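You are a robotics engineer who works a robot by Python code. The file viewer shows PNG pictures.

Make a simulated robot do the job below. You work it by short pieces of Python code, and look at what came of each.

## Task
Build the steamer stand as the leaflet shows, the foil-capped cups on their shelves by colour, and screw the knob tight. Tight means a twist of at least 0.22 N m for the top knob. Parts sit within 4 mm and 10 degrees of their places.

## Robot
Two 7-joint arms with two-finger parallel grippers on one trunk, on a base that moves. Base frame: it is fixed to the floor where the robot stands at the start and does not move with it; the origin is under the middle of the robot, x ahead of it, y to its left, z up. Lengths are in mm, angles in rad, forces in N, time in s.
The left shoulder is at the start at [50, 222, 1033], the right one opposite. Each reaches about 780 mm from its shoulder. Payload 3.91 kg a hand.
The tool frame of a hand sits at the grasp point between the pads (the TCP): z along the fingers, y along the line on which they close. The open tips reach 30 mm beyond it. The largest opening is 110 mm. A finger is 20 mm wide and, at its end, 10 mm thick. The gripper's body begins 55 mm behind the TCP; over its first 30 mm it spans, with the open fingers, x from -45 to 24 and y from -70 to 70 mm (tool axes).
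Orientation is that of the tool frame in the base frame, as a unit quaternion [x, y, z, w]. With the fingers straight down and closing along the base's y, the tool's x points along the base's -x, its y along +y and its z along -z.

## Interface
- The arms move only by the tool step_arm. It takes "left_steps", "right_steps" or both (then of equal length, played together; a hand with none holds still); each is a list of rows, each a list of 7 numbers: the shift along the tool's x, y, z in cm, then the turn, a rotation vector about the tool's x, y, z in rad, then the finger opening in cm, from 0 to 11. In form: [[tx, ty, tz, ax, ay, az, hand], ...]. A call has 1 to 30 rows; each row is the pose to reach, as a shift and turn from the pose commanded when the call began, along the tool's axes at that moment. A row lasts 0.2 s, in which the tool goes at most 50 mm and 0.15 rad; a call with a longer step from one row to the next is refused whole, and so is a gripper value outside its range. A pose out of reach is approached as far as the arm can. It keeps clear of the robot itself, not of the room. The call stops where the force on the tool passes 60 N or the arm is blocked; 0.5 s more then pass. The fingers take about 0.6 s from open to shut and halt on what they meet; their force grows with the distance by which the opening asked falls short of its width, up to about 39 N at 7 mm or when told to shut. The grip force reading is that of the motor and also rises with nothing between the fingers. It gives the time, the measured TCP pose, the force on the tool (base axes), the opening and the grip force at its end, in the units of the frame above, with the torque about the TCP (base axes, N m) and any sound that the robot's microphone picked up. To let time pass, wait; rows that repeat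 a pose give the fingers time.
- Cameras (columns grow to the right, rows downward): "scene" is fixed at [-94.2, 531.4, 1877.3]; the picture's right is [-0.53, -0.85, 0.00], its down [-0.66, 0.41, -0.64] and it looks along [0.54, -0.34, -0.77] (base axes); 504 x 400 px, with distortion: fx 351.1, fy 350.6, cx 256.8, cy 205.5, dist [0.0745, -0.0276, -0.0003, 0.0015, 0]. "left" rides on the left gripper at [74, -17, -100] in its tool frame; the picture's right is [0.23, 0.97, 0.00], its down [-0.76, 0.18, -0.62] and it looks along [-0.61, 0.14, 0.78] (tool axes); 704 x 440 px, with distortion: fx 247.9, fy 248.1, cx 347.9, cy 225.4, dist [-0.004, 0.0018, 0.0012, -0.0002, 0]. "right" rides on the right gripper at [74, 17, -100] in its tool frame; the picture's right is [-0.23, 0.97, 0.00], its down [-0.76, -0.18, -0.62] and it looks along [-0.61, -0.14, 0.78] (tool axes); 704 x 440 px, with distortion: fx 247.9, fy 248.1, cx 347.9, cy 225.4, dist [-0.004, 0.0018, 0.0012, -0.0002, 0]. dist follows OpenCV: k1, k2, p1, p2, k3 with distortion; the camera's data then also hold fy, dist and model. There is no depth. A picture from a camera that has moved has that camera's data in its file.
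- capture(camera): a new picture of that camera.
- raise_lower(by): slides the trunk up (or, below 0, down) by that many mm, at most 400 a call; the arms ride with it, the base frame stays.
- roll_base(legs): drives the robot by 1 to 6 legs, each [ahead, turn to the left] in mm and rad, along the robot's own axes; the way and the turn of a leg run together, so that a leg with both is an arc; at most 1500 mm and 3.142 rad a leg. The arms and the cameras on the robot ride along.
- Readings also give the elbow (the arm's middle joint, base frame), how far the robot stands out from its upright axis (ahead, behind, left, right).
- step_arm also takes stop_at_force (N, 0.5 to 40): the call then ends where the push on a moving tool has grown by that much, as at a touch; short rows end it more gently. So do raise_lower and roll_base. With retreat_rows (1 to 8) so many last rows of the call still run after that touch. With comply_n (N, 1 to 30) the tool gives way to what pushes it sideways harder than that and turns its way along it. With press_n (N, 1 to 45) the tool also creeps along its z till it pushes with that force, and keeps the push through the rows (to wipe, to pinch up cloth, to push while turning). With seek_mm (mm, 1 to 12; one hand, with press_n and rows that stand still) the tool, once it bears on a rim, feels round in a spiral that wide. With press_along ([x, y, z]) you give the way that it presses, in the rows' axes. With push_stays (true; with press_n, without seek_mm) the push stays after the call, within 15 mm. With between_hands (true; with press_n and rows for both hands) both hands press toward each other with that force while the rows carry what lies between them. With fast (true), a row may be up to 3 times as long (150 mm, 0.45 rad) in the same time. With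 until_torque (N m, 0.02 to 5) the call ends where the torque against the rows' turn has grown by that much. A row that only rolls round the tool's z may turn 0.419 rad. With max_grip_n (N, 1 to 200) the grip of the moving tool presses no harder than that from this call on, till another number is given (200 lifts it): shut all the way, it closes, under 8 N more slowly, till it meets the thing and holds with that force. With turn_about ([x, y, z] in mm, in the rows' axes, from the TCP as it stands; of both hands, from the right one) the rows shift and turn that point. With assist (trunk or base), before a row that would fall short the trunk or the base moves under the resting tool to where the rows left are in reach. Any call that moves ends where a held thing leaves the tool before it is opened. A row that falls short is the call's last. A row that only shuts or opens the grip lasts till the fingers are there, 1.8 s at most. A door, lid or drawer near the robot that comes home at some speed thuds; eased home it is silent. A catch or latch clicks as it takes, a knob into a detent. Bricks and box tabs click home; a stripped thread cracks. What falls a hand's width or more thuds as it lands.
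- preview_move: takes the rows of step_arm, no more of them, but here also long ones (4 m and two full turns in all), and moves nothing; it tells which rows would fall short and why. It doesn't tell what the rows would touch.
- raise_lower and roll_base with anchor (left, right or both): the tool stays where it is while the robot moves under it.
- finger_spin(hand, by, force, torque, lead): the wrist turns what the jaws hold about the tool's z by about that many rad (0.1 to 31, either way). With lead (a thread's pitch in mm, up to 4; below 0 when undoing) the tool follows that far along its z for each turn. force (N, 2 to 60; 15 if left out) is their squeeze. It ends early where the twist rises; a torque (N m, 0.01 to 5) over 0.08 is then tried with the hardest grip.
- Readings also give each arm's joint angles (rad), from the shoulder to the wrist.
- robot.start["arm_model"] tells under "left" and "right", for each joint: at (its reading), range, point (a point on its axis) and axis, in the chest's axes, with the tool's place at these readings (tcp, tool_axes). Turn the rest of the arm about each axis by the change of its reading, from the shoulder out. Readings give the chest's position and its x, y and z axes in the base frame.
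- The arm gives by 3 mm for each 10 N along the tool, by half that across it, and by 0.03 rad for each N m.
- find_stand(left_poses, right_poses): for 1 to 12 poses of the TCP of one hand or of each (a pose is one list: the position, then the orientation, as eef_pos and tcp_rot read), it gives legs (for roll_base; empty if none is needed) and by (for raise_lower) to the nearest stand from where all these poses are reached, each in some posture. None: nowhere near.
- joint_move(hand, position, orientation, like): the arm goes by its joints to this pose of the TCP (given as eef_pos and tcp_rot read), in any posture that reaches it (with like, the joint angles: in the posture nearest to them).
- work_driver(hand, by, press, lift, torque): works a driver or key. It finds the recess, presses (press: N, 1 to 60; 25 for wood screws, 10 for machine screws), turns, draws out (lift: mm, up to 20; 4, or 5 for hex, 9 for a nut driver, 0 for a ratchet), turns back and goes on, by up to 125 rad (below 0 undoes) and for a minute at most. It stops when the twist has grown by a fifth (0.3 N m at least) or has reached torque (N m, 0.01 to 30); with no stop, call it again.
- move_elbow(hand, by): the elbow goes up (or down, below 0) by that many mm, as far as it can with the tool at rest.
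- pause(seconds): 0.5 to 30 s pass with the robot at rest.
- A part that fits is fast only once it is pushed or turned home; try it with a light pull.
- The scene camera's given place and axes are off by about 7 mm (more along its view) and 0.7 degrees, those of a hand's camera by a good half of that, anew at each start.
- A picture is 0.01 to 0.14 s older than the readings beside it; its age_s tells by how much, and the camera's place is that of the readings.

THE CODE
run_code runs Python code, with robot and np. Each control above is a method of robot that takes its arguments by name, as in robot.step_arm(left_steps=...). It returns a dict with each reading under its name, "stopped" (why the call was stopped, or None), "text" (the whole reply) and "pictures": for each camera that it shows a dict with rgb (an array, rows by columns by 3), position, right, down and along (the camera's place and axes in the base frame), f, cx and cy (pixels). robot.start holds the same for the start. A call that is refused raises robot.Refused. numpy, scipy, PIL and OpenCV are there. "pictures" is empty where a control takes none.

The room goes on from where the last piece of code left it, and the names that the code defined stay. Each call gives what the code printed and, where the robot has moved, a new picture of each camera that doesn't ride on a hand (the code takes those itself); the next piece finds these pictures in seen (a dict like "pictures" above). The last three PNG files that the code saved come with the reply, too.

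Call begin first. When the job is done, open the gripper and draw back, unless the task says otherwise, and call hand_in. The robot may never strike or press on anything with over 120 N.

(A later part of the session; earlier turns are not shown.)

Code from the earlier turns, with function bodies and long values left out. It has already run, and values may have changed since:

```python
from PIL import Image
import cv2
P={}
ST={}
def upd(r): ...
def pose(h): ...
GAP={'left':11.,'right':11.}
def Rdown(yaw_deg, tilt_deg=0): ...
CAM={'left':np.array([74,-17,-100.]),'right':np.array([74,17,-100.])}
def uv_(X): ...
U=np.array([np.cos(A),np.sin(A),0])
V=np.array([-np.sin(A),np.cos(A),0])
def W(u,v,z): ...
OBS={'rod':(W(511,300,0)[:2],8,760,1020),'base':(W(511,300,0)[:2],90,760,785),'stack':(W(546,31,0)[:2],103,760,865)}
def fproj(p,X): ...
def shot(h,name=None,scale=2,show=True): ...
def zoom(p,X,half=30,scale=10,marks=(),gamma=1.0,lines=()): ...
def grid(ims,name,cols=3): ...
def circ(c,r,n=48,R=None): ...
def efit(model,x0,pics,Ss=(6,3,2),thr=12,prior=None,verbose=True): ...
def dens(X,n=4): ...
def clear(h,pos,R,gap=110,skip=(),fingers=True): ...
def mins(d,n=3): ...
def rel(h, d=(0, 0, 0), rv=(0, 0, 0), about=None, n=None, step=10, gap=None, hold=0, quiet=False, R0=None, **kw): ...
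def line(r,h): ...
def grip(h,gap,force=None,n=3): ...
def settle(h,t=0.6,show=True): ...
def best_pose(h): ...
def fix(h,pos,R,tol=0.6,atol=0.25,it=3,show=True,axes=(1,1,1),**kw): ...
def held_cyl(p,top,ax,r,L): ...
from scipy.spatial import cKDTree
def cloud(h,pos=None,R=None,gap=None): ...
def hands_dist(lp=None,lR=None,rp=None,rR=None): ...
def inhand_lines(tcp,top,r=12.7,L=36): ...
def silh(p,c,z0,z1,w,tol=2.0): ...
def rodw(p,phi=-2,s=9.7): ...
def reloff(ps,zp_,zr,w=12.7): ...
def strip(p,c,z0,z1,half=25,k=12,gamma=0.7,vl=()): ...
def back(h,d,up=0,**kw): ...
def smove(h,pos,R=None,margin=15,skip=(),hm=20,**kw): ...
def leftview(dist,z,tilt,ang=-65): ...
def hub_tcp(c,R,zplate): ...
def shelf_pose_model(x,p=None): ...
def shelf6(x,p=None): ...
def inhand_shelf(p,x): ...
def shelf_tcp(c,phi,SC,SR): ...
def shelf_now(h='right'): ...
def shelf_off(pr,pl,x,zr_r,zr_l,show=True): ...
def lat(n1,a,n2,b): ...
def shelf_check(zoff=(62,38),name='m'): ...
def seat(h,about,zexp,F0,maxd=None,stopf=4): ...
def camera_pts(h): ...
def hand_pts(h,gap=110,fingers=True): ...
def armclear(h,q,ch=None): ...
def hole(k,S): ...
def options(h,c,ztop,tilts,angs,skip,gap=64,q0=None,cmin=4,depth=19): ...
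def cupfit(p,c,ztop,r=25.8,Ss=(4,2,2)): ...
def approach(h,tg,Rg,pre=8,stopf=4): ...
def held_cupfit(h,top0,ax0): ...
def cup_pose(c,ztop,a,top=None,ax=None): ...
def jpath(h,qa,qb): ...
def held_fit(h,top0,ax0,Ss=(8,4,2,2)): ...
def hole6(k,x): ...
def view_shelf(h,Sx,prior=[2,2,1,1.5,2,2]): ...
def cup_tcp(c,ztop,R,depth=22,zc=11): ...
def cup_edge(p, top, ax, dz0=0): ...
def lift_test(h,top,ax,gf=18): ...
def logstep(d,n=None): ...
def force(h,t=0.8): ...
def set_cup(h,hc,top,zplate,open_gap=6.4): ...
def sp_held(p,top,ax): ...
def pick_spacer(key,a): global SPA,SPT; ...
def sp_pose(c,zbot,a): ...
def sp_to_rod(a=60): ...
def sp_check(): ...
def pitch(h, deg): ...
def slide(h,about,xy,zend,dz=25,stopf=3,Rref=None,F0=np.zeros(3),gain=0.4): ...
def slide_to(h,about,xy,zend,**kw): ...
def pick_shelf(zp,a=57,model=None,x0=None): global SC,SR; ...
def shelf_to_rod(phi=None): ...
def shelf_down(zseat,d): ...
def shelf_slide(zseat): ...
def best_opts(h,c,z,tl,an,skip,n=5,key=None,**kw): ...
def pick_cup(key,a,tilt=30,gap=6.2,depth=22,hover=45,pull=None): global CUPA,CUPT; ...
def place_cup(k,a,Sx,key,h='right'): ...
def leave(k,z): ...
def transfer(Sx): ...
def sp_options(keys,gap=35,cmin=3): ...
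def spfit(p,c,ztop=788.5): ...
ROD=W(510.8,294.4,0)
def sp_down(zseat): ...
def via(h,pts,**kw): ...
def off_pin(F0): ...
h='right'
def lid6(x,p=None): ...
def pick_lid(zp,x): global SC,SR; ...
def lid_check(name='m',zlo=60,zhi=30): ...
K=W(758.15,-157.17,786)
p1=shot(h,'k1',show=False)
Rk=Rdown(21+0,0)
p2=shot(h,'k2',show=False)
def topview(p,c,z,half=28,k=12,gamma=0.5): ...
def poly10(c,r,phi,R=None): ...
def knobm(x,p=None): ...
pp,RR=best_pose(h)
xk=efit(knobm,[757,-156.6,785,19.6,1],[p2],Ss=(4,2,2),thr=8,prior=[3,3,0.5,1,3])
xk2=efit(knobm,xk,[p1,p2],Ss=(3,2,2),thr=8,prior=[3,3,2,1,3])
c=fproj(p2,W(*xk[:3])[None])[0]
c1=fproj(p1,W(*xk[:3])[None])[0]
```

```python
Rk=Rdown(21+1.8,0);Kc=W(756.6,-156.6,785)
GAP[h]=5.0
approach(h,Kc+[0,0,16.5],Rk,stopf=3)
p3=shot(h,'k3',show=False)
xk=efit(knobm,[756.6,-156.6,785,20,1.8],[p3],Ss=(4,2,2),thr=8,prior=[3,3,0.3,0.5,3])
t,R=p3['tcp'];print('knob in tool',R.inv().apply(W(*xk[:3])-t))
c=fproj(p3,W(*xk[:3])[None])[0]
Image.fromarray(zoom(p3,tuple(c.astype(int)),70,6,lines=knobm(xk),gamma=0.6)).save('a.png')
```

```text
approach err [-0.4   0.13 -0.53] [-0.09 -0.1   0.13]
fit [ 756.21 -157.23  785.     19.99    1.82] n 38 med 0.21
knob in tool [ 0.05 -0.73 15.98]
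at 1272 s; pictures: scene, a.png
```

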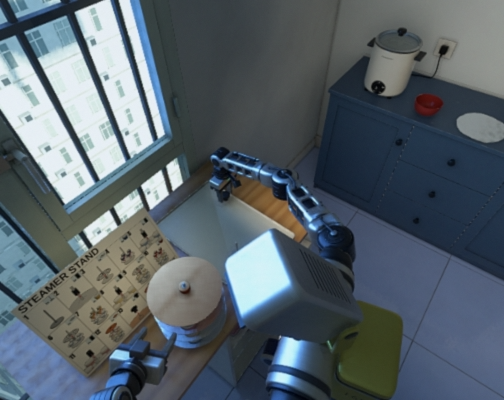

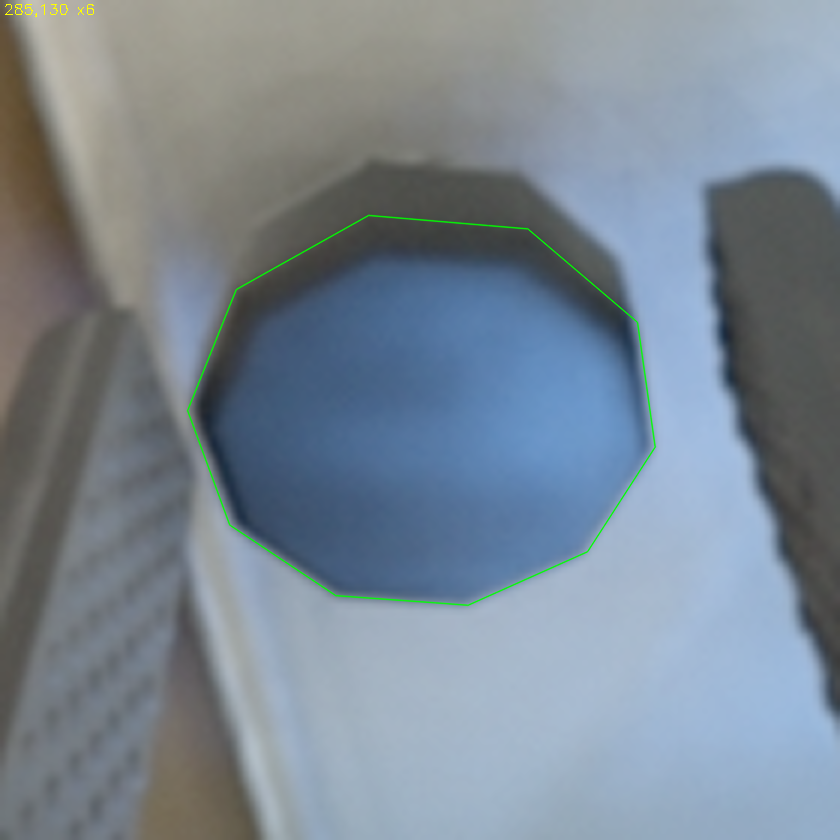

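```python
grip(h,0,force=28,n=6)
assert 34<ST['right_finger_gap']<41
r=rel(h,[0,0,10],step=3,quiet=True);settle(h,1,False)
r=rel(h,W(-25,25,60),step=5,quiet=True,stop_at_force=5);OBS.pop('knob',None)
settle(h,0.5,False);p=shot(h);t,R=p['tcp']
def knobt(x,p):
    t,R=p['tcp'];return [R.apply(poly10(np.array([x[0],x[1],x[2]]),x[3],x[4]-21))+t]
xt=efit(lambda x,p_:knobt(x,p),[0,0,16,20,0],[p],Ss=(4,2,2),thr=8,prior=[3,3,1,0.2,3])
c=fproj(p,(t+R.apply([0,0,16.]))[None])[0]
Image.fromarray(zoom(p,tuple(c.astype(int)),70,6,lines=knobt(xt,p),gamma=0.6)).save('a.png');print(ST['right_finger_gap'],force(h,1))
```

```text
right t 1274.2 uvz [ 756.26 -156.73  801.  ] F [-0.14 -0.37 -0.4 ] T [-0.03  0.   -0.01] gap 38.4 gf 25.5
fit [-0.12  0.37 16.02 19.99  0.64] n 33 med 0.13
38.4 (array([ 0.  ,  0.04, -0.24]), array([ 0.04,  0.  , -0.03]))
at 1281 s; pictures: scene, a.png
```

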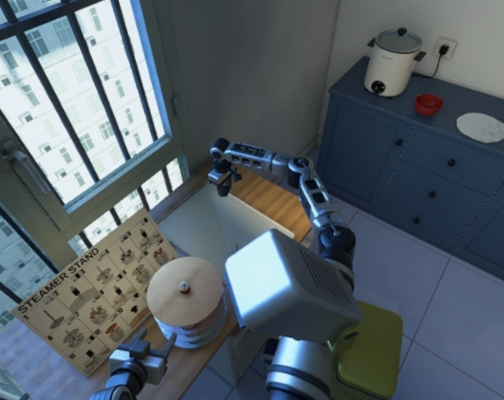

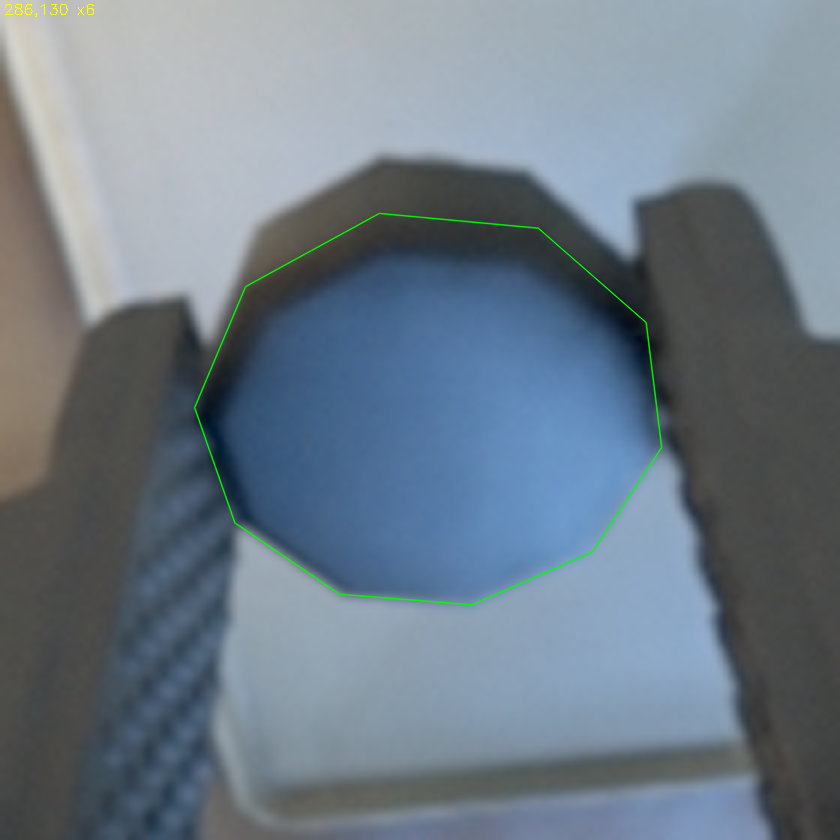

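```python
KB=np.array([0,0.2,48.5])
ST_=W(511.0,294.7,0)
via(h,[(W(660,-20,960),Rdown(21+15,0)),(W(580,130,1085),Rdown(21+25,0)),(ST_+[0,0,1085],Rdown(21+25,0))],step=20)
via(h,[(ST_+[0,0,1068],Rdown(21+25,0))],step=6)
print(ST['right_joint angles'],ST['chest position'],uv_(np.array(ST['right_elbow'])))
for cfg in [(230,1015,55),(250,1010,55),(280,1005,55)]:
    dist,z,tilt=cfg;ang=-65
    cp=ROD-W(np.cos(np.radians(ang)),np.sin(np.radians(ang)),0)*dist+[0,0,z];R=Rdown(21+ang,tilt);tl=cp-R.apply(CAM['left'])
    tr=cKDTree(cloud('left',tl,R))
    print(cfg,mins(clear('left',tl,R,64)),[round(min(tr.query(cloud('right',ST_+[0,0,zz],Rdown(a,0),46))[0].min() for a in range(0,360,10))) for zz in (1068,1041)])
def kview(name='m',z0=985,z1=1060):
    F,T=force(h,0.8);pl=shot('left');pr=shot('right');P['l']=pl;P['r']=pr
    t,R=pr['tcp'];b=t+R.apply(KB);d=(ROD-pl['position'])[:2];d/=np.linalg.norm(d);n=np.array([-d[1],d[0],0])
    print('knob bottom',uv_(b),'tilt',np.degrees(uv_(R.apply([0,0,1.]))[:2]),'F',uv_(F),'T',T,'left: by right arm',round((b-ROD)@n,2),'j7',ST['right_joint angles'][6])
    return strip(pl,ROD,z0,z1,half=25,k=10,vl=(0,),gamma=0.6),n
im,n2=kview();Image.fromarray(im).save('m.png');Image.fromarray(P['r']['rgb']).resize((1408,880),Image.LANCZOS).save('a.png')
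```

```text
[1.984, 0.314, -1.553, 1.604, 1.97, -1.7, 1.147] [32.4, 239.7, 1095.1] [ 495.51    8.38 1212.8 ]
(230, 1015, 55) [(17.9, 'stand'), (47.7, 'k1'), (62.9, 'k0')] [51, 41]
(250, 1010, 55) [(13.7, 'stand'), (46.1, 'k1'), (74.5, 'k0')] [71, 61]
(280, 1005, 55) [(33.0, 'stand'), (60.5, 'k1'), (96.2, 'k0')] [100, 90]
knob bottom [ 509.92  294.28 1019.04] tilt [-0.04 -0.09] F [ 0.11 -0.05 -0.21] T [0.   0.   0.01] left: by right arm -0.84 j7 1.147
at 1290 s; pictures: scene, m.png, a.png
```

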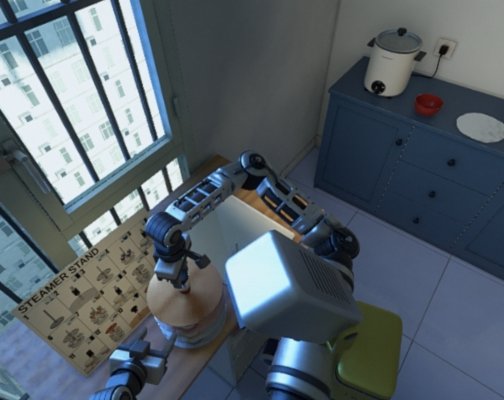

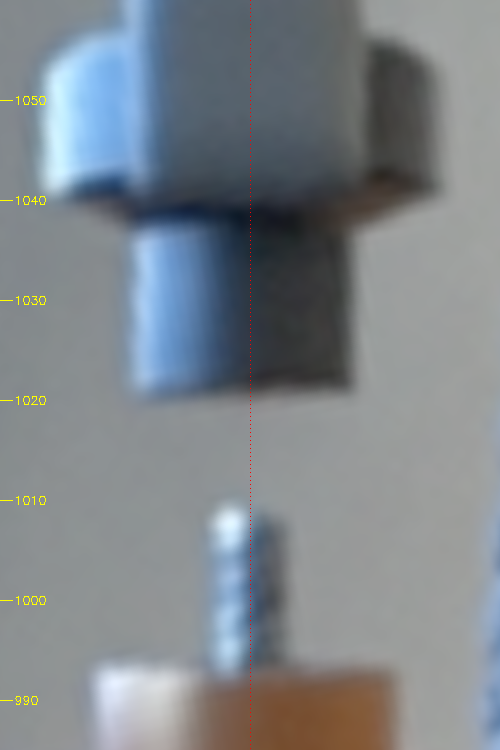

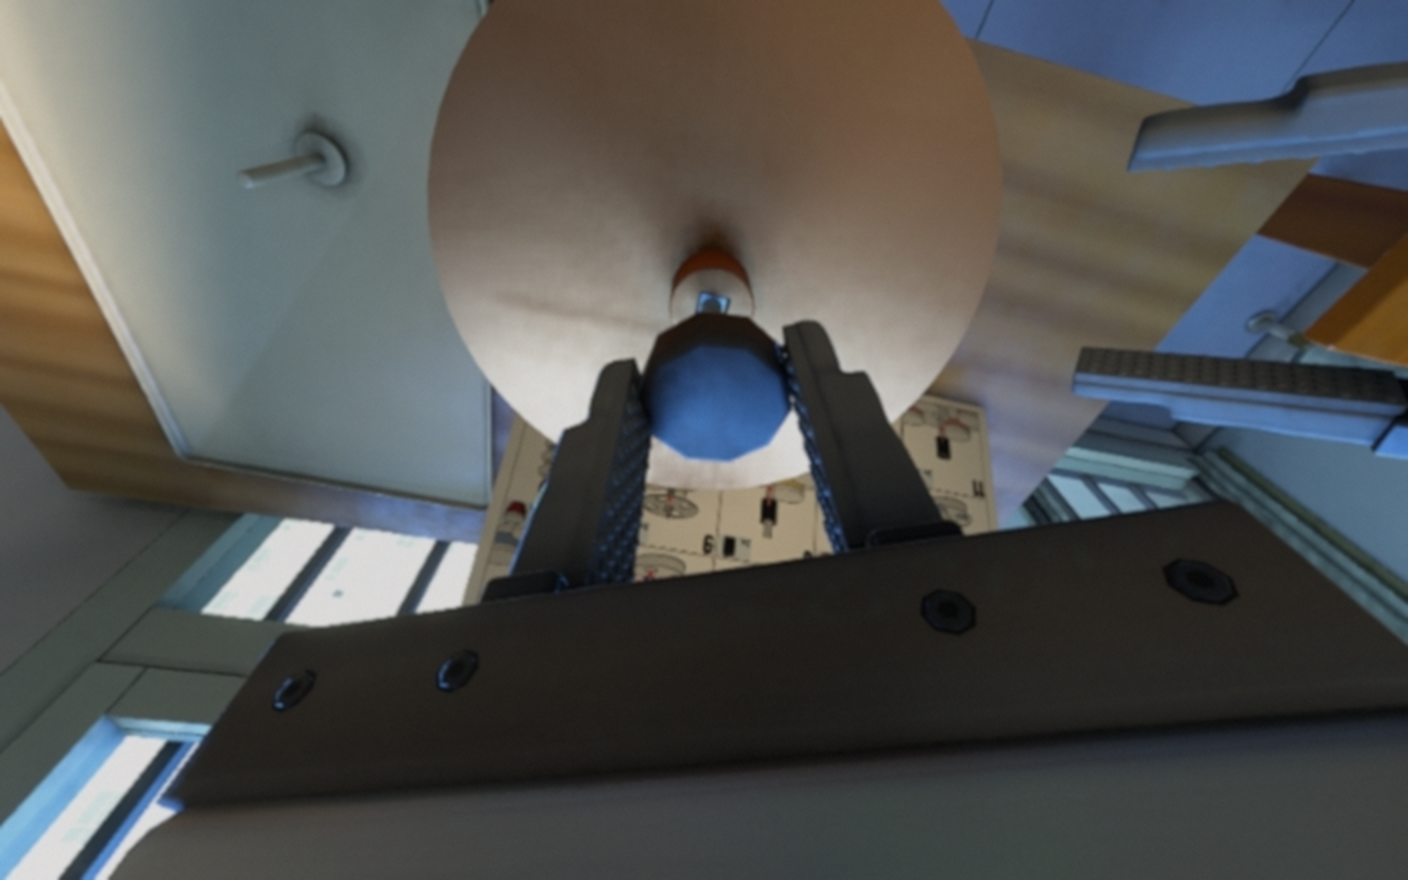

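```python
leftview(232,1018,55)
def lidr(x,p=None): return [circ(W(x[0],x[1],x[2]),102.25,120)]
def meas():
    settle(h,0.5,False);pl=shot('left');pr=shot('right');t,R=pr['tcp'];b=t+R.apply(KB)
    xl=efit(lidr,[511,294.7,975],[pr],Ss=(4,2,2),prior=[3,3,2])
    n,o1,w1=silh(pl,ROD,b[2]+4,b[2]+13,11,3);n,o2,w2=silh(pl,ROD,996,1005,3.8,1.5)
    off=t*[1,1,0]-W(xl[0],xl[1],0)
    print('j7',ST['right_joint angles'][6],'tcp',uv_(t),'tcp-lid (right cam)',uv_(off)[:2],'along n',round(off@n,2),'| left: shank-stud',round(o1-o2,2),round(w1,2),round(w2,2),round(o2,2))
    return strip(pl,ROD,985,1050,half=22,k=8,vl=(o1-w1,o1+w1,o2-w2,o2+w2),gamma=0.6)
def spin(ang,**kw):
    n=int(np.ceil(abs(ang)/0.2));rows=[[0,0,0,0,0,float(ang*(i+1)/n),GAP[h]] for i in range(n)]
    r=upd(robot.step_arm(right_steps=rows,**kw));return r
ims=[meas()]
for ang in (-np.pi/2,-np.pi/2,-0.75):
    r=spin(ang)
    if r['stopped']: print(r['text']);break
    ims.append(meas())
grid(ims,'m',4);print(ST['right_joint angles'],hands_dist())
```

```text
left hand radial clearance 79.51160078952151 [0.949, 0.873, -0.688, 2.1, 1.744, -1.178, -0.365] [214.77 697.35 991.5 ]
fit [510.06 294.43 974.1 ] n 48 med 0.09
j7 1.147 tcp [ 510.07  294.1  1067.54] tcp-lid (right cam) [ 0.01 -0.33] along n -0.14 | left: shank-stud 0.8 10.88 3.49 0.49
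fit [511.01 293.26 974.29] n 62 med 0.08
j7 -0.403 tcp [ 512.03  292.91 1067.3 ] tcp-lid (right cam) [ 1.02 -0.35] along n 0.76 | left: shank-stud 0.78 10.85 3.49 0.46
fit [511.67 293.79 973.84] n 51 med 0.07
j7 -1.962 tcp [ 512.64  292.58 1066.69] tcp-lid (right cam) [ 0.97 -1.21] along n 0.33 | left: shank-stud 0.76 10.77 3.47 0.46
fit [511.94 294.06 974.47] n 52 med 0.16
j7 -2.716 tcp [ 512.45  293.02 1067.39] tcp-lid (right cam) [ 0.51 -1.03] along n 0.0 | left: shank-stud 0.95 10.77 3.48 0.48
[1.88, 0.311, -1.426, 1.607, 1.88, -1.792, -2.716] 57.7
at 1299 s; pictures: scene, m.png
```

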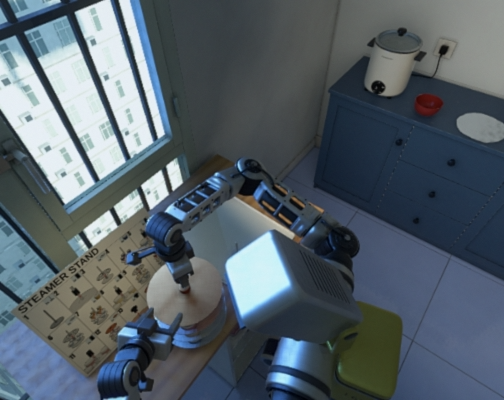

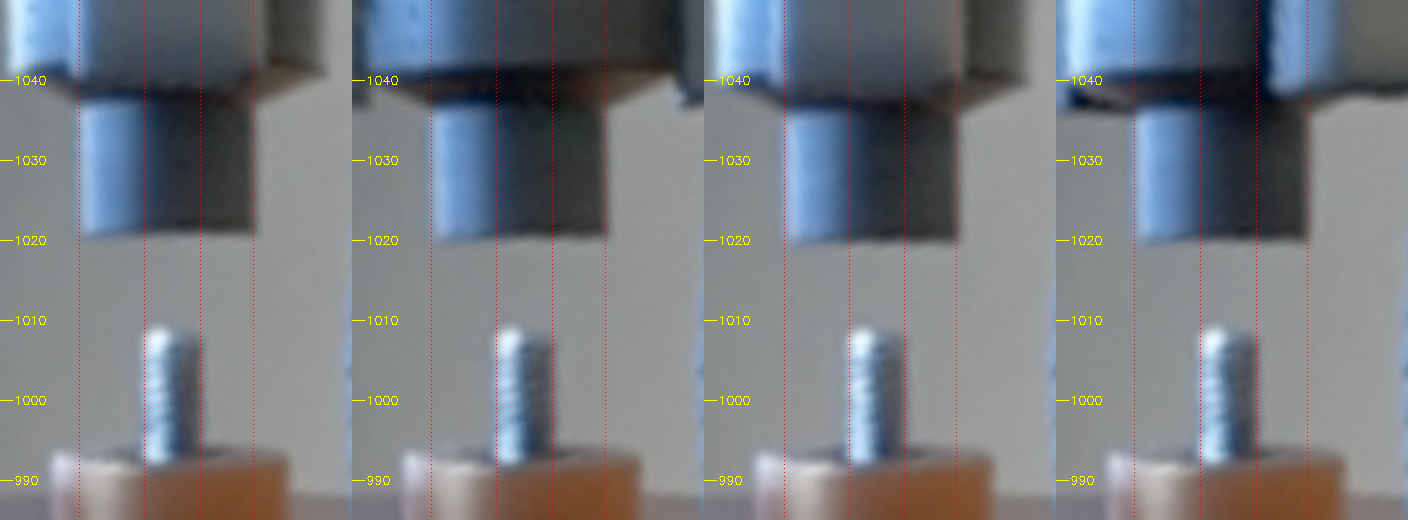

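```python
rel(h,W(-1.1,0.55,-8.5),step=1.5,stop_at_force=3,quiet=True)
ims=[meas()];grid(ims,'m',1)
```

```text
fit [512.01 293.15 974.51] n 54 med 0.1
j7 -2.707 tcp [ 511.31  293.58 1059.4 ] tcp-lid (right cam) [-0.71  0.43] along n -0.44 | left: shank-stud 0.41 10.83 3.45 0.53
at 1301 s; pictures: scene, m.png
```

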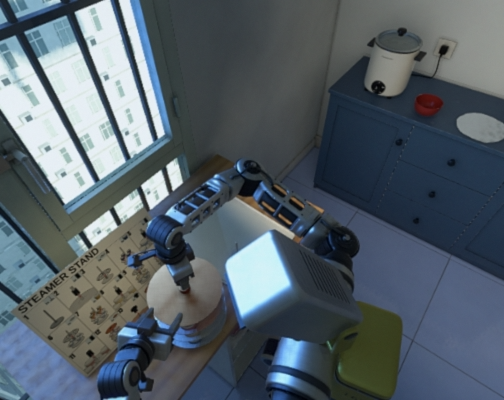

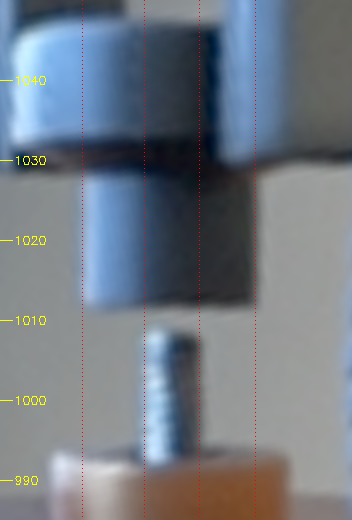

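```python
r=rel(h,W(0.0,-0.3,-12),step=0.8,stop_at_force=3,quiet=True)
F,T=force(h,1);print(uv_(F),T)
def meas2(z0=980,z1=1050):
    pl=shot('left');pr=shot('right');t,R=pr['tcp'];P['l']=pl;P['r']=pr
    xl=efit(lidr,[511,294.7,975],[pr],Ss=(4,2,2),prior=[3,3,2]);off=t*[1,1,0]-W(xl[0],xl[1],0)
    print('j7',ST['right_joint angles'][6],'tcp',uv_(t),'tcp-lid',uv_(off)[:2],'tcp above lid',round(t[2]-xl[2],2),'tilt',np.degrees(uv_(R.apply([0,0,1.]))[:2]))
    return strip(pl,ROD,z0,z1,half=25,k=10,vl=(0.5,),gamma=0.6)
grid([meas2()],'m',1)
```

```text
[-0.37  2.34  0.33] [0.09 0.07 0.  ]
fit [512.27 294.68 974.5 ] n 55 med 0.13
j7 -2.702 tcp [ 511.64  293.93 1048.29] tcp-lid [-0.63 -0.75] tcp above lid 73.79 tilt [0.15 0.16]
at 1305 s; pictures: scene, m.png
```

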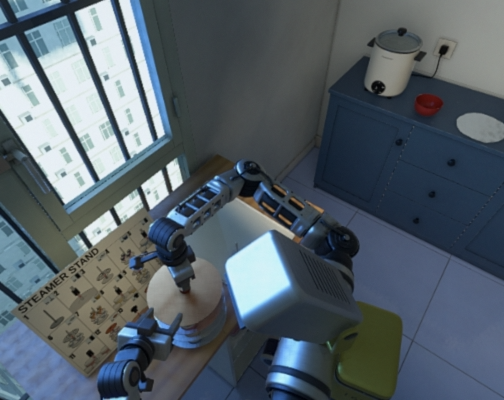

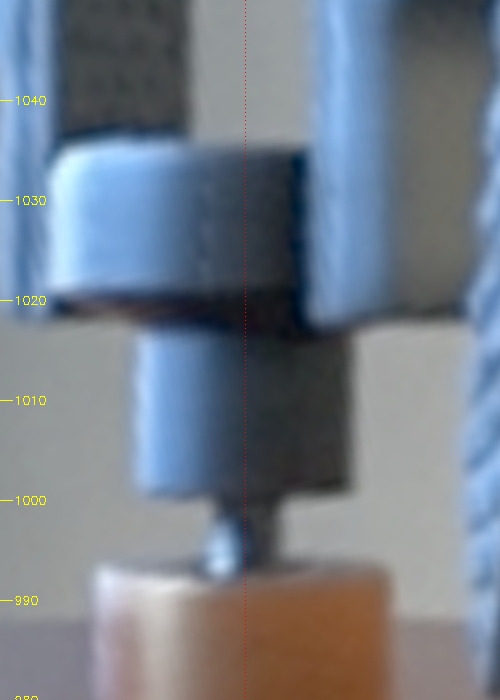

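```python
r=rel(h,W(-0.05,0.4,-4),step=0.5,stop_at_force=3.5,quiet=True)
F,T=force(h,1);print(uv_(F),T)
grid([meas2()],'m',1)
```

```text
right t 1306.9 uvz [ 510.14  294.55 1044.9 ] F [-0.52  0.31  0.4 ] T [0.04 0.06 0.02] gap 38.4 gf 25.3
  > stopped in row 6 (right hand): the force on the tool changed by as much as was asked; the commanded pose now lies on the row's line, as far along as the tool got
[-0.13 -0.09 -0.18] [0.01 0.02 0.03]
fit [511.55 294.62 974.27] n 56 med 0.15
j7 -2.698 tcp [ 510.66  294.5  1045.03] tcp-lid [-0.88 -0.12] tcp above lid 70.76 tilt [0.13 0.08]
at 1308 s; pictures: scene, m.png
```

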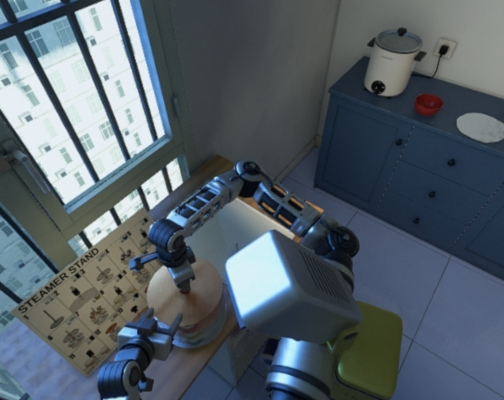

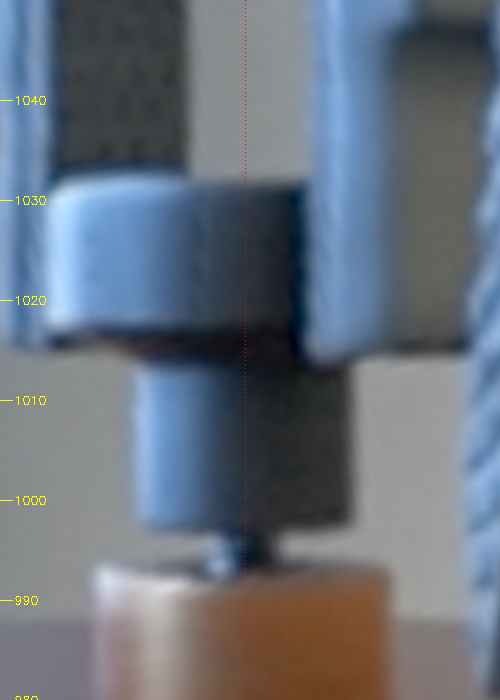

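```python
r=upd(robot.step_arm(right_steps=[[0,0,0,0,0,0,0]]*6,press_n=4));line(r,h);print(r['text'][:600])
im1=meas2()
n=10;r=upd(robot.step_arm(right_steps=[[0,0,0,0,0,0.157*(i+1),0] for i in range(n)],press_n=4,until_torque=0.15));line(r,h);print(r['text'][:600])
F,T=force(h,1);print(uv_(F),T)
grid([im1,meas2()],'m',2)
```

```text
right t 1309.2 uvz [ 510.14  294.55 1044.9 ] F [-0.01 -0.85  4.1 ] T [-0.01  0.07  0.01] gap 38.4 gf 26.0
time_s: 1309.2
left_eef_pos: [305.0, 545.1, 1020.1]
left_tcp_rot: [0.332, 0.823, -0.174, 0.428]
left_contact_force: [-0.1, -1.1, 0.5]
left_mean force: [-0.2, 0.08, 0.08]
left_wrist_torque: [0.0, 0.0, -0.02]
left_finger_gap: 64.7
left_grasp_force: 0.1
left_joint angles: [0.948, 0.874, -0.688, 2.1, 1.744, -1.176, -0.367]
left_elbow: [-49.1, 726.0, 992.9]
right_eef_pos: [370.7, 457.8, 1044.9]
right_tcp_rot: [0.712, 0.702, 0.001, 0.0]
right_contact_force: [0.3, -0.8, 4.1]
right_mean force: [0.55, 0.19, 3.58]
right_wrist_torque: [-0.03, 0.06, 0.01]
right_finger_gap: 38.4
right_grasp_force: 26.0
rig
fit [511.54 294.57 974.31] n 55 med 0.14
j7 -2.698 tcp [ 510.68  294.5  1045.03] tcp-lid [-0.86 -0.07] tcp above lid 70.73 tilt [0.15 0.11]
right t 1311.6 uvz [ 510.31  294.16 1044.6 ] F [ 1.04 -0.08  5.4 ] T [-0.05 -0.    0.02] gap 38.4 gf 25.9
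time_s: 1311.6
left_eef_pos: [305.0, 545.1, 1020.3]
left_tcp_rot: [0.331, 0.823, -0.173, 0.428]
left_contact_force: [-0.5, -0.5, -0.9]
left_wrist_torque: [0.01, -0.02, -0.01]
left_finger_gap: 64.7
left_grasp_force: 0.1
left_joint angles: [0.948, 0.874, -0.688, 2.1, 1.744, -1.176, -0.367]
left_elbow: [-50.5, 727.2, 991.8]
right_eef_pos: [371.0, 457.5, 1044.6]
right_tcp_rot: [1.0, -0.007, 0.0, 0.0]
right_contact_force: [1.0, 0.3, 5.4]
right_wrist_torque: [-0.05, -0.02, 0.02]
right_finger_gap: 38.4
right_grasp_force: 25.9
right_joint angles: [1.895, 0.325, -1.515, 1.646, 1.89, -1.703, -1.145]
rig
[ 0.47 -0.31  4.94] [-0.03  0.    0.04]
fit [510.28 294.35 974.05] n 46 med 0.08
j7 -1.143 tcp [ 510.42  294.44 1044.37] tcp-lid [0.13 0.09] tcp above lid 70.32 tilt [ 0.04 -0.05]
at 1313 s; pictures: scene, m.png
```

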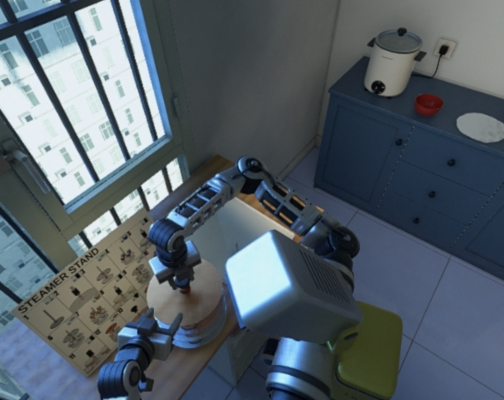

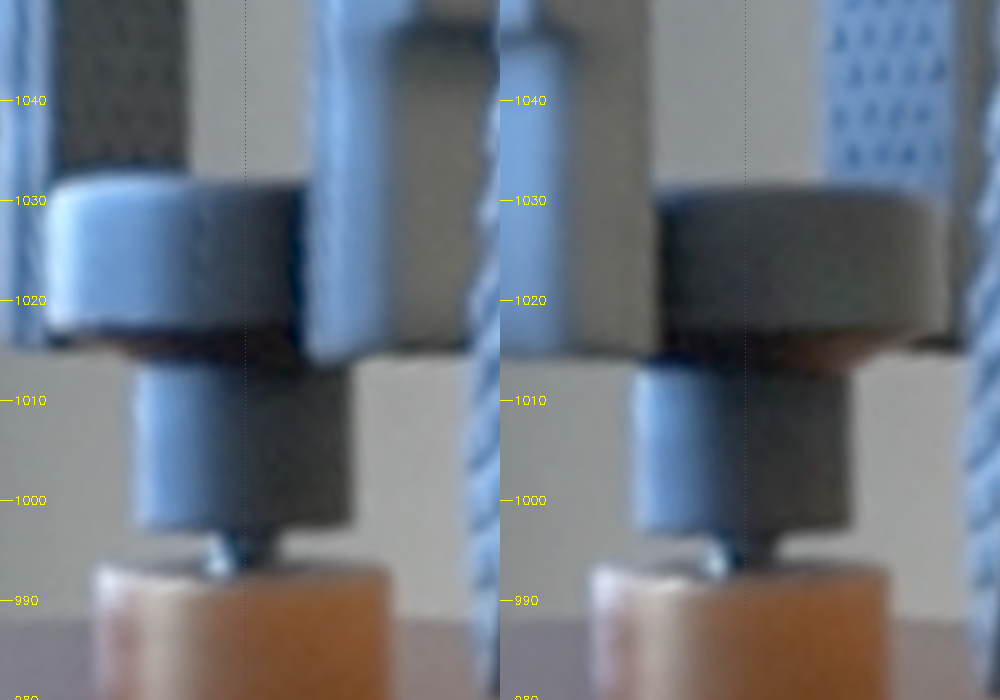

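```python
def turn(ang,press=3,ut=0.15,step=0.16):
    n=int(np.ceil(abs(ang)/step));j0=ST['right_joint angles'][6]
    r=upd(robot.step_arm(right_steps=[[0,0,0,0,0,float(ang*(i+1)/n),0] for i in range(n)],press_n=press,until_torque=ut));line(r,h)
    F,T=force(h,0.8);print('  turned',round(ST['right_joint angles'][6]-j0,2),'F',uv_(F),'T',T,[l for l in r['text'].split('\n') if 'sound' in l.lower() or 'heard' in l.lower()])
    return r,F,T
ims=[]
for ang in (1.9,1.9):
    r,F,T=turn(ang);ims.append(meas2())
    if r['stopped'] or np.linalg.norm(F[:2])>4: break
grid(ims,'m',2)
```

```text
right t 1315.5 uvz [ 512.02  294.15 1044.7 ] F [0.53 0.55 3.2 ] T [-0.04 -0.    0.01] gap 38.4 gf 25.6
  turned 1.87 F [ 0.35 -0.34  2.86] T [0.   0.03 0.05] []
fit [511.8  294.59 975.09] n 56 med 0.1
j7 0.726 tcp [ 511.43  293.84 1044.64] tcp-lid [-0.37 -0.75] tcp above lid 69.54 tilt [-0.01  0.  ]
right t 1319.1 uvz [ 512.11  294.65 1044.3 ] F [ 0.43 -0.27  3.  ] T [-0.02  0.02  0.07] gap 38.4 gf 25.4
  turned 1.83 F [0.51 0.34 3.19] T [-0.02  0.05  0.04] []
fit [512.22 294.26 974.91] n 55 med 0.13
j7 2.559 tcp [ 511.31  293.96 1044.36] tcp-lid [-0.91 -0.3 ] tcp above lid 69.45 tilt [0.04 0.  ]
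at 1320 s; pictures: scene, m.png
```

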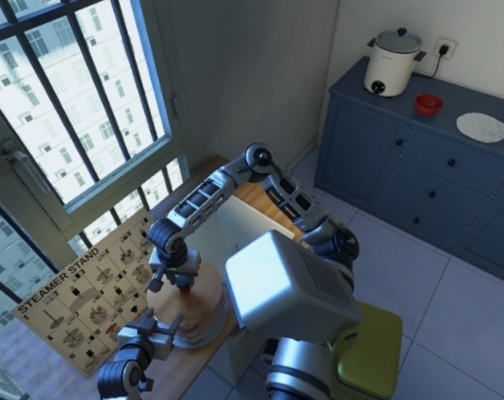

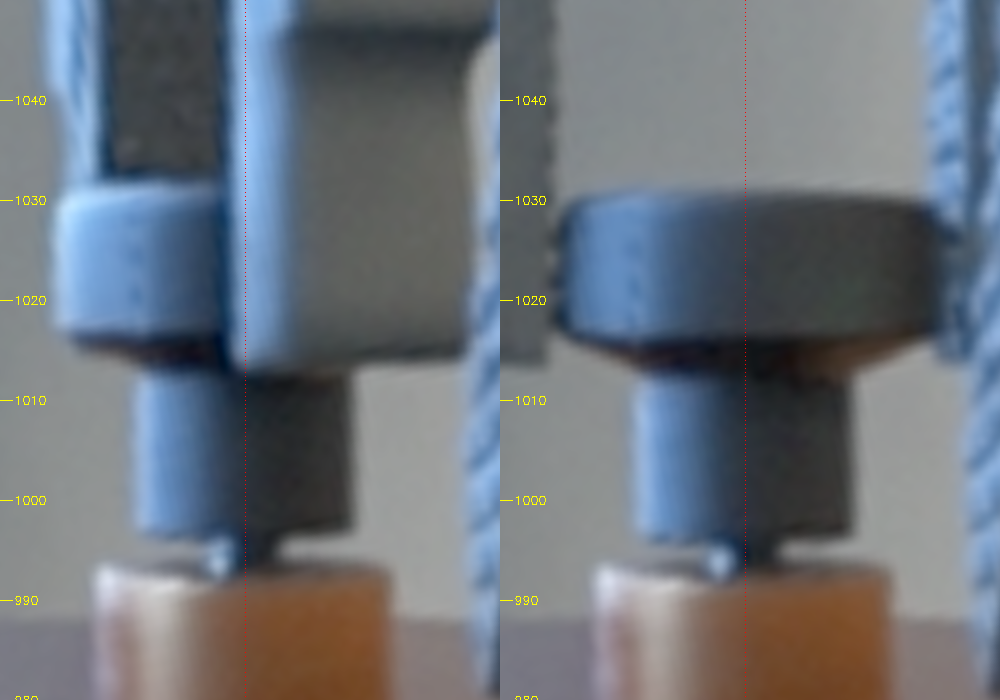

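```python
def regrip(nfl,force_=28):
    F,_=force(h,0.6)
    if F[2]>1: rel(h,[0,0,0.3*F[2]],n=1,quiet=True)
    grip(h,4.9,n=3)
    r=spin(-nfl*np.pi/5)
    if r['stopped']: raise RuntimeError(r['text'])
    settle(h,0.5,False);p=shot(h);t,R=p['tcp']
    xt=efit(lambda x,p_:knobt(x,p),[0,0,16,20,0],[p],Ss=(5,3,2),thr=8,prior=[3,3,1,0.2,6])
    e=np.array([xt[0]+0.1,xt[1]-0.37,0]);rot=np.radians(xt[4]-0.6)
    if np.linalg.norm(e)>3: raise RuntimeError('knob off')
    if np.linalg.norm(e)>0.8 or abs(rot)>0.04:
        upd(robot.step_arm(right_steps=[[float(e[0]*0.07),float(e[1]*0.07),0,0,0,float(rot),4.9]]*2))
    grip(h,0,force=force_,n=6);F,T=force(h,0.6);print('  regripped F',uv_(F),'T',T)
    if np.linalg.norm(F[:2])>2: rel(h,np.r_[F[:2]*0.18,0],n=1,quiet=True)
ims=[]
for k in range(2):
    regrip(8)
    for ang in (2.5,2.5):
        r,F,T=turn(ang)
        if r['stopped'] or np.linalg.norm(F[:2])>4: break
    ims.append(meas2())
    if r['stopped'] or np.linalg.norm(F[:2])>4: break
grid(ims,'m',2)
```

```text
right t 1322.0 uvz [ 512.07  294.55 1044.3 ] F [-0.22 -0.02 -0.8 ] T [ 0.05 -0.04  0.03] gap 49.3 gf 0.1
fit [-0.68  0.31 16.61 19.84  1.04] n 44 med 0.13
right t 1329.9 uvz [ 511.64  294.83 1044.3 ] F [0.22 0.02 0.5 ] T [-0.    0.05  0.  ] gap 38.1 gf 23.9
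  regripped F [-0.05  0.12  0.19] T [ 0.03 -0.02  0.02]
right t 1334.2 uvz [ 511.05  294.41 1042.7 ] F [-1.97 -1.49  3.1 ] T [-0.   -0.04  0.01] gap 38.1 gf 23.4
  turned 2.47 F [-1.25 -1.25  3.32] T [-0.06  0.    0.02] []
right t 1338.8 uvz [ 510.86  295.02 1042.2 ] F [0.61 0.19 2.8 ] T [-0.01 -0.02  0.03] gap 38.1 gf 23.6
  turned 2.44 F [0.01 0.21 3.16] T [-0.03 -0.02 -0.01] []
fit [511.39 294.76 974.15] n 58 med 0.11
j7 2.557 tcp [ 510.5   294.52 1042.36] tcp-lid [-0.89 -0.24] tcp above lid 68.2 tilt [-0.    0.04]
right t 1341.4 uvz [ 511.03  294.63 1043.4 ] F [-0.05  0.98 -0.4 ] T [-0.01  0.    0.02] gap 49.4 gf 0.1
fit [-0.69  0.12 16.57 19.85  1.12] n 43 med 0.13
right t 1349.3 uvz [ 510.87  293.94 1041.9 ] F [-0.86 -0.85 -0.2 ] T [0.01 0.03 0.02] gap 38.2 gf 25.2
  regripped F [-0.23  0.09 -0.23] T [0.   0.   0.01]
right t 1353.5 uvz [ 510.71  293.25 1041.4 ] F [ 0.19 -0.61  3.8 ] T [-0.    0.02  0.06] gap 38.2 gf 25.9
  turned 2.48 F [1.   0.03 2.53] T [0.03 0.05 0.02] []
right t 1358.0 uvz [ 510.62  294.68 1040.9 ] F [ 1.4  -0.54  3.7 ] T [-0.02  0.02  0.03] gap 38.2 gf 25.3
  turned 2.45 F [ 0.14 -0.12  3.21] T [-0.03  0.01 -0.01] []
fit [511.56 294.78 974.31] n 56 med 0.11
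j7 2.555 tcp [ 510.67  294.39 1041.59] tcp-lid [-0.88 -0.39] tcp above lid 67.27 tilt [-0.    0.27]
at 1359 s; pictures: scene, m.png
```

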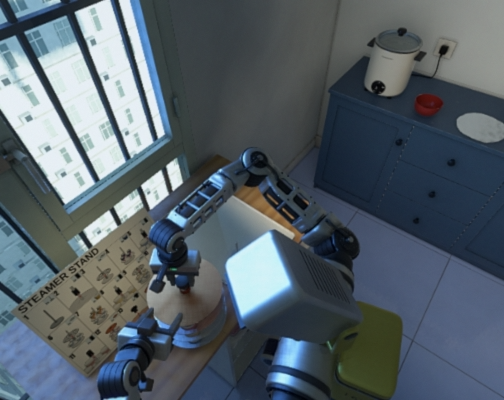

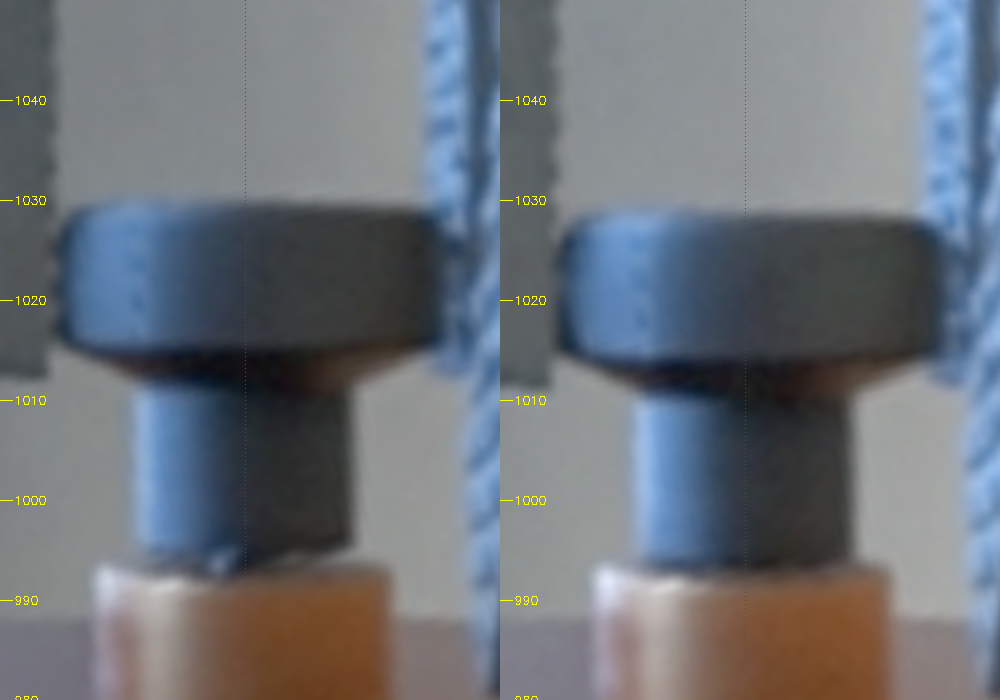

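```python
regrip(8,200)
pref=shot('left')
for ang in (1.7,1.7,1.7):
    r,F,T=turn(ang,press=4,ut=0.12,step=0.06)
    if r['stopped'] or np.linalg.norm(F[:2])>4 or abs(T[2])>0.1: break
im=meas2()
Image.fromarray(np.vstack([pref['rgb'][:260,150:550],P['l']['rgb'][:260,150:550]])).resize((1000,1300),Image.LANCZOS).save('a.png');grid([im],'m',1)
```

```text
right t 1360.6 uvz [ 510.53  294.72 1040.8 ] F [-0.58  0.44 -0.2 ] T [0. 0. 0.] gap 49.2 gf 0.0
fit [-1.14 -0.02 16.39 19.89  1.46] n 43 med 0.12
right t 1369.1 uvz [ 510.71  293.79 1040.3 ] F [-0.53  0.85 -0.8 ] T [-0.01 -0.02  0.01] gap 37.7 gf 38.3
  regripped F [-0.1  -0.08  0.16] T [-0.01  0.01  0.  ]
right t 1375.9 uvz [ 510.61  294.37 1039.9 ] F [0.7  0.16 4.6 ] T [-0.08  0.04  0.02] gap 37.7 gf 38.3
  turned 1.68 F [ 0.14 -0.22  5.18] T [-0.06  0.05  0.  ] []
right t 1382.9 uvz [ 511.81  294.44 1039.6 ] F [1.61 1.42 2.8 ] T [ 0.07 -0.1   0.02] gap 37.7 gf 38.0
  turned 1.67 F [2.07 1.28 2.64] T [ 0.1  -0.05  0.06] []
right t 1389.8 uvz [ 511.26  294.12 1039.5 ] F [ 1.04 -0.08  5.4 ] T [-0.03  0.    0.04] gap 37.7 gf 37.7
  turned 1.65 F [0.75 0.55 5.61] T [-0.04  0.    0.02] []
fit [511.33 294.47 974.07] n 57 med 0.14
j7 2.613 tcp [ 510.91  293.49 1039.6 ] tcp-lid [-0.43 -0.98] tcp above lid 65.53 tilt [-0.01 -0.08]
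at 1391 s; pictures: scene, a.png, m.png
```

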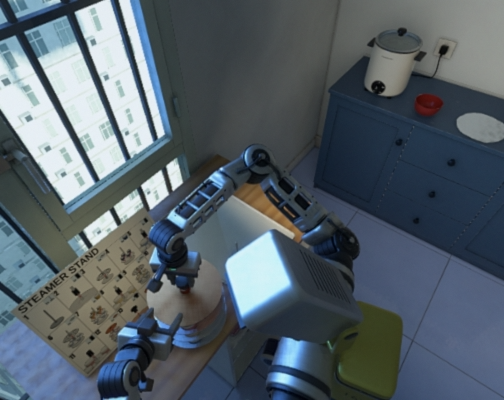

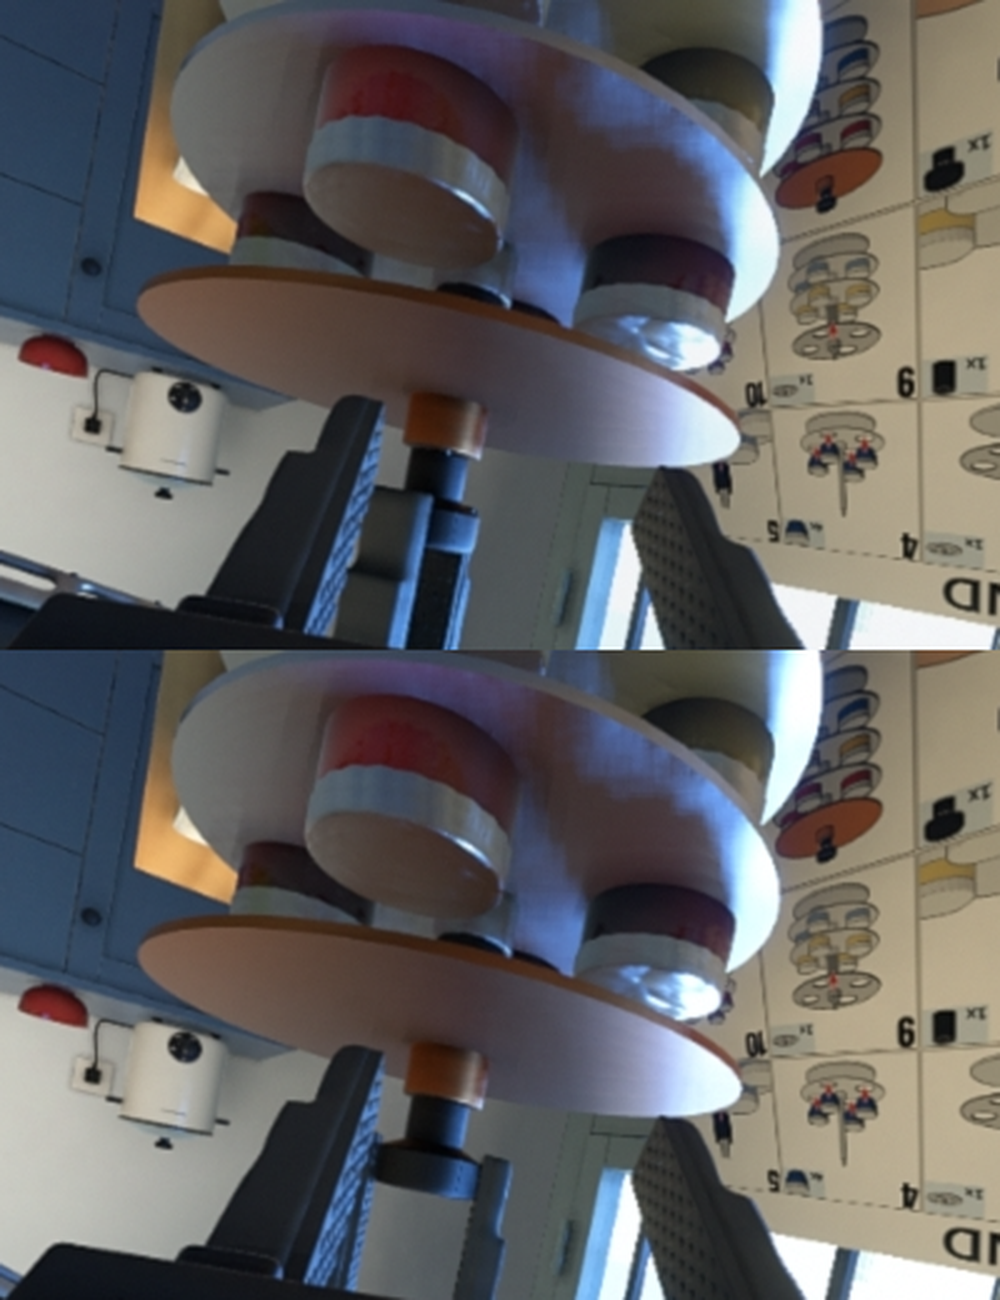

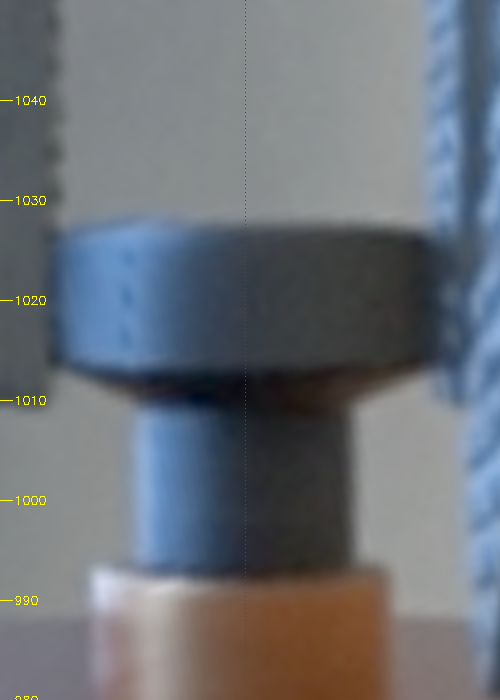

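```python
regrip(8,200)
pref=shot('left')
for ang in (1.0,1.0,1.0,1.0,1.0):
    r,F,T=turn(ang,press=4,ut=0.12,step=0.05)
    if r['stopped'] or np.linalg.norm(F[:2])>4 or abs(T[2])>0.1: break
im=meas2()
Image.fromarray(np.vstack([pref['rgb'][:260,150:550],P['l']['rgb'][:260,150:550]])).resize((800,1040),Image.LANCZOS).save('a.png');grid([im],'m',1)
```

```text
right t 1392.6 uvz [ 511.26  294.12 1039.5 ] F [-0.6   0.12  0.2 ] T [ 0.02 -0.02  0.01] gap 48.6 gf 0.0
fit [-0.39  0.05 16.54 19.87  0.55] n 44 med 0.13
right t 1400.3 uvz [ 511.09  294.5  1040.  ] F [0.33 0.3  0.5 ] T [-0.02 -0.05  0.  ] gap 37.5 gf 38.3
  regripped F [0.08 0.16 0.08] T [-0.01  0.   -0.01]
right t 1405.3 uvz [ 510.99  294.54 1039.8 ] F [-0.43  0.27  4.4 ] T [-0.06  0.04  0.05] gap 37.5 gf 38.4
  turned 0.99 F [0.72 0.21 5.2 ] T [-0.03 -0.02  0.08] []
right t 1410.4 uvz [ 510.99  294.54 1039.6 ] F [0.83 0.22 4.7 ] T [-0.04  0.05  0.1 ] gap 37.5 gf 38.3
  turned 0.99 F [0.53 0.09 4.9 ] T [-0.07  0.02  0.03] []
right t 1415.7 uvz [ 511.09  294.5  1039.4 ] F [ 0.77 -0.51  3.1 ] T [-0.02  0.05  0.11] gap 37.5 gf 38.5
  turned 0.98 F [ 0.57 -0.5   3.37] T [-0.02  0.02  0.09] []
right t 1420.9 uvz [ 511.18  294.47 1039.2 ] F [0.57 0.1  3.6 ] T [0.01 0.02 0.17] gap 37.5 gf 38.3
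  turned 0.98 F [0.75 0.08 3.39] T [-0.05  0.    0.1 ] []
right t 1428.7 uvz [ 511.09  294.5  1039.1 ] F [ 0.1   0.82 -0.1 ] T [-0.02  0.02 -0.04] gap 37.5 gf 38.5
  > stopped in row 17 (right hand): the torque grew by the amount asked; the commanded pose is now the measured one
  turned 0.8 F [0.45 0.41 0.37] T [ 0.    0.02 -0.06] []
fit [511.06 295.41 973.42] n 55 med 0.1
j7 2.426 tcp [ 510.65  294.88 1039.34] tcp-lid [-0.41 -0.53] tcp above lid 65.92 tilt [ 0.15 -0.07]
at 1429 s; pictures: scene, a.png, m.png
```

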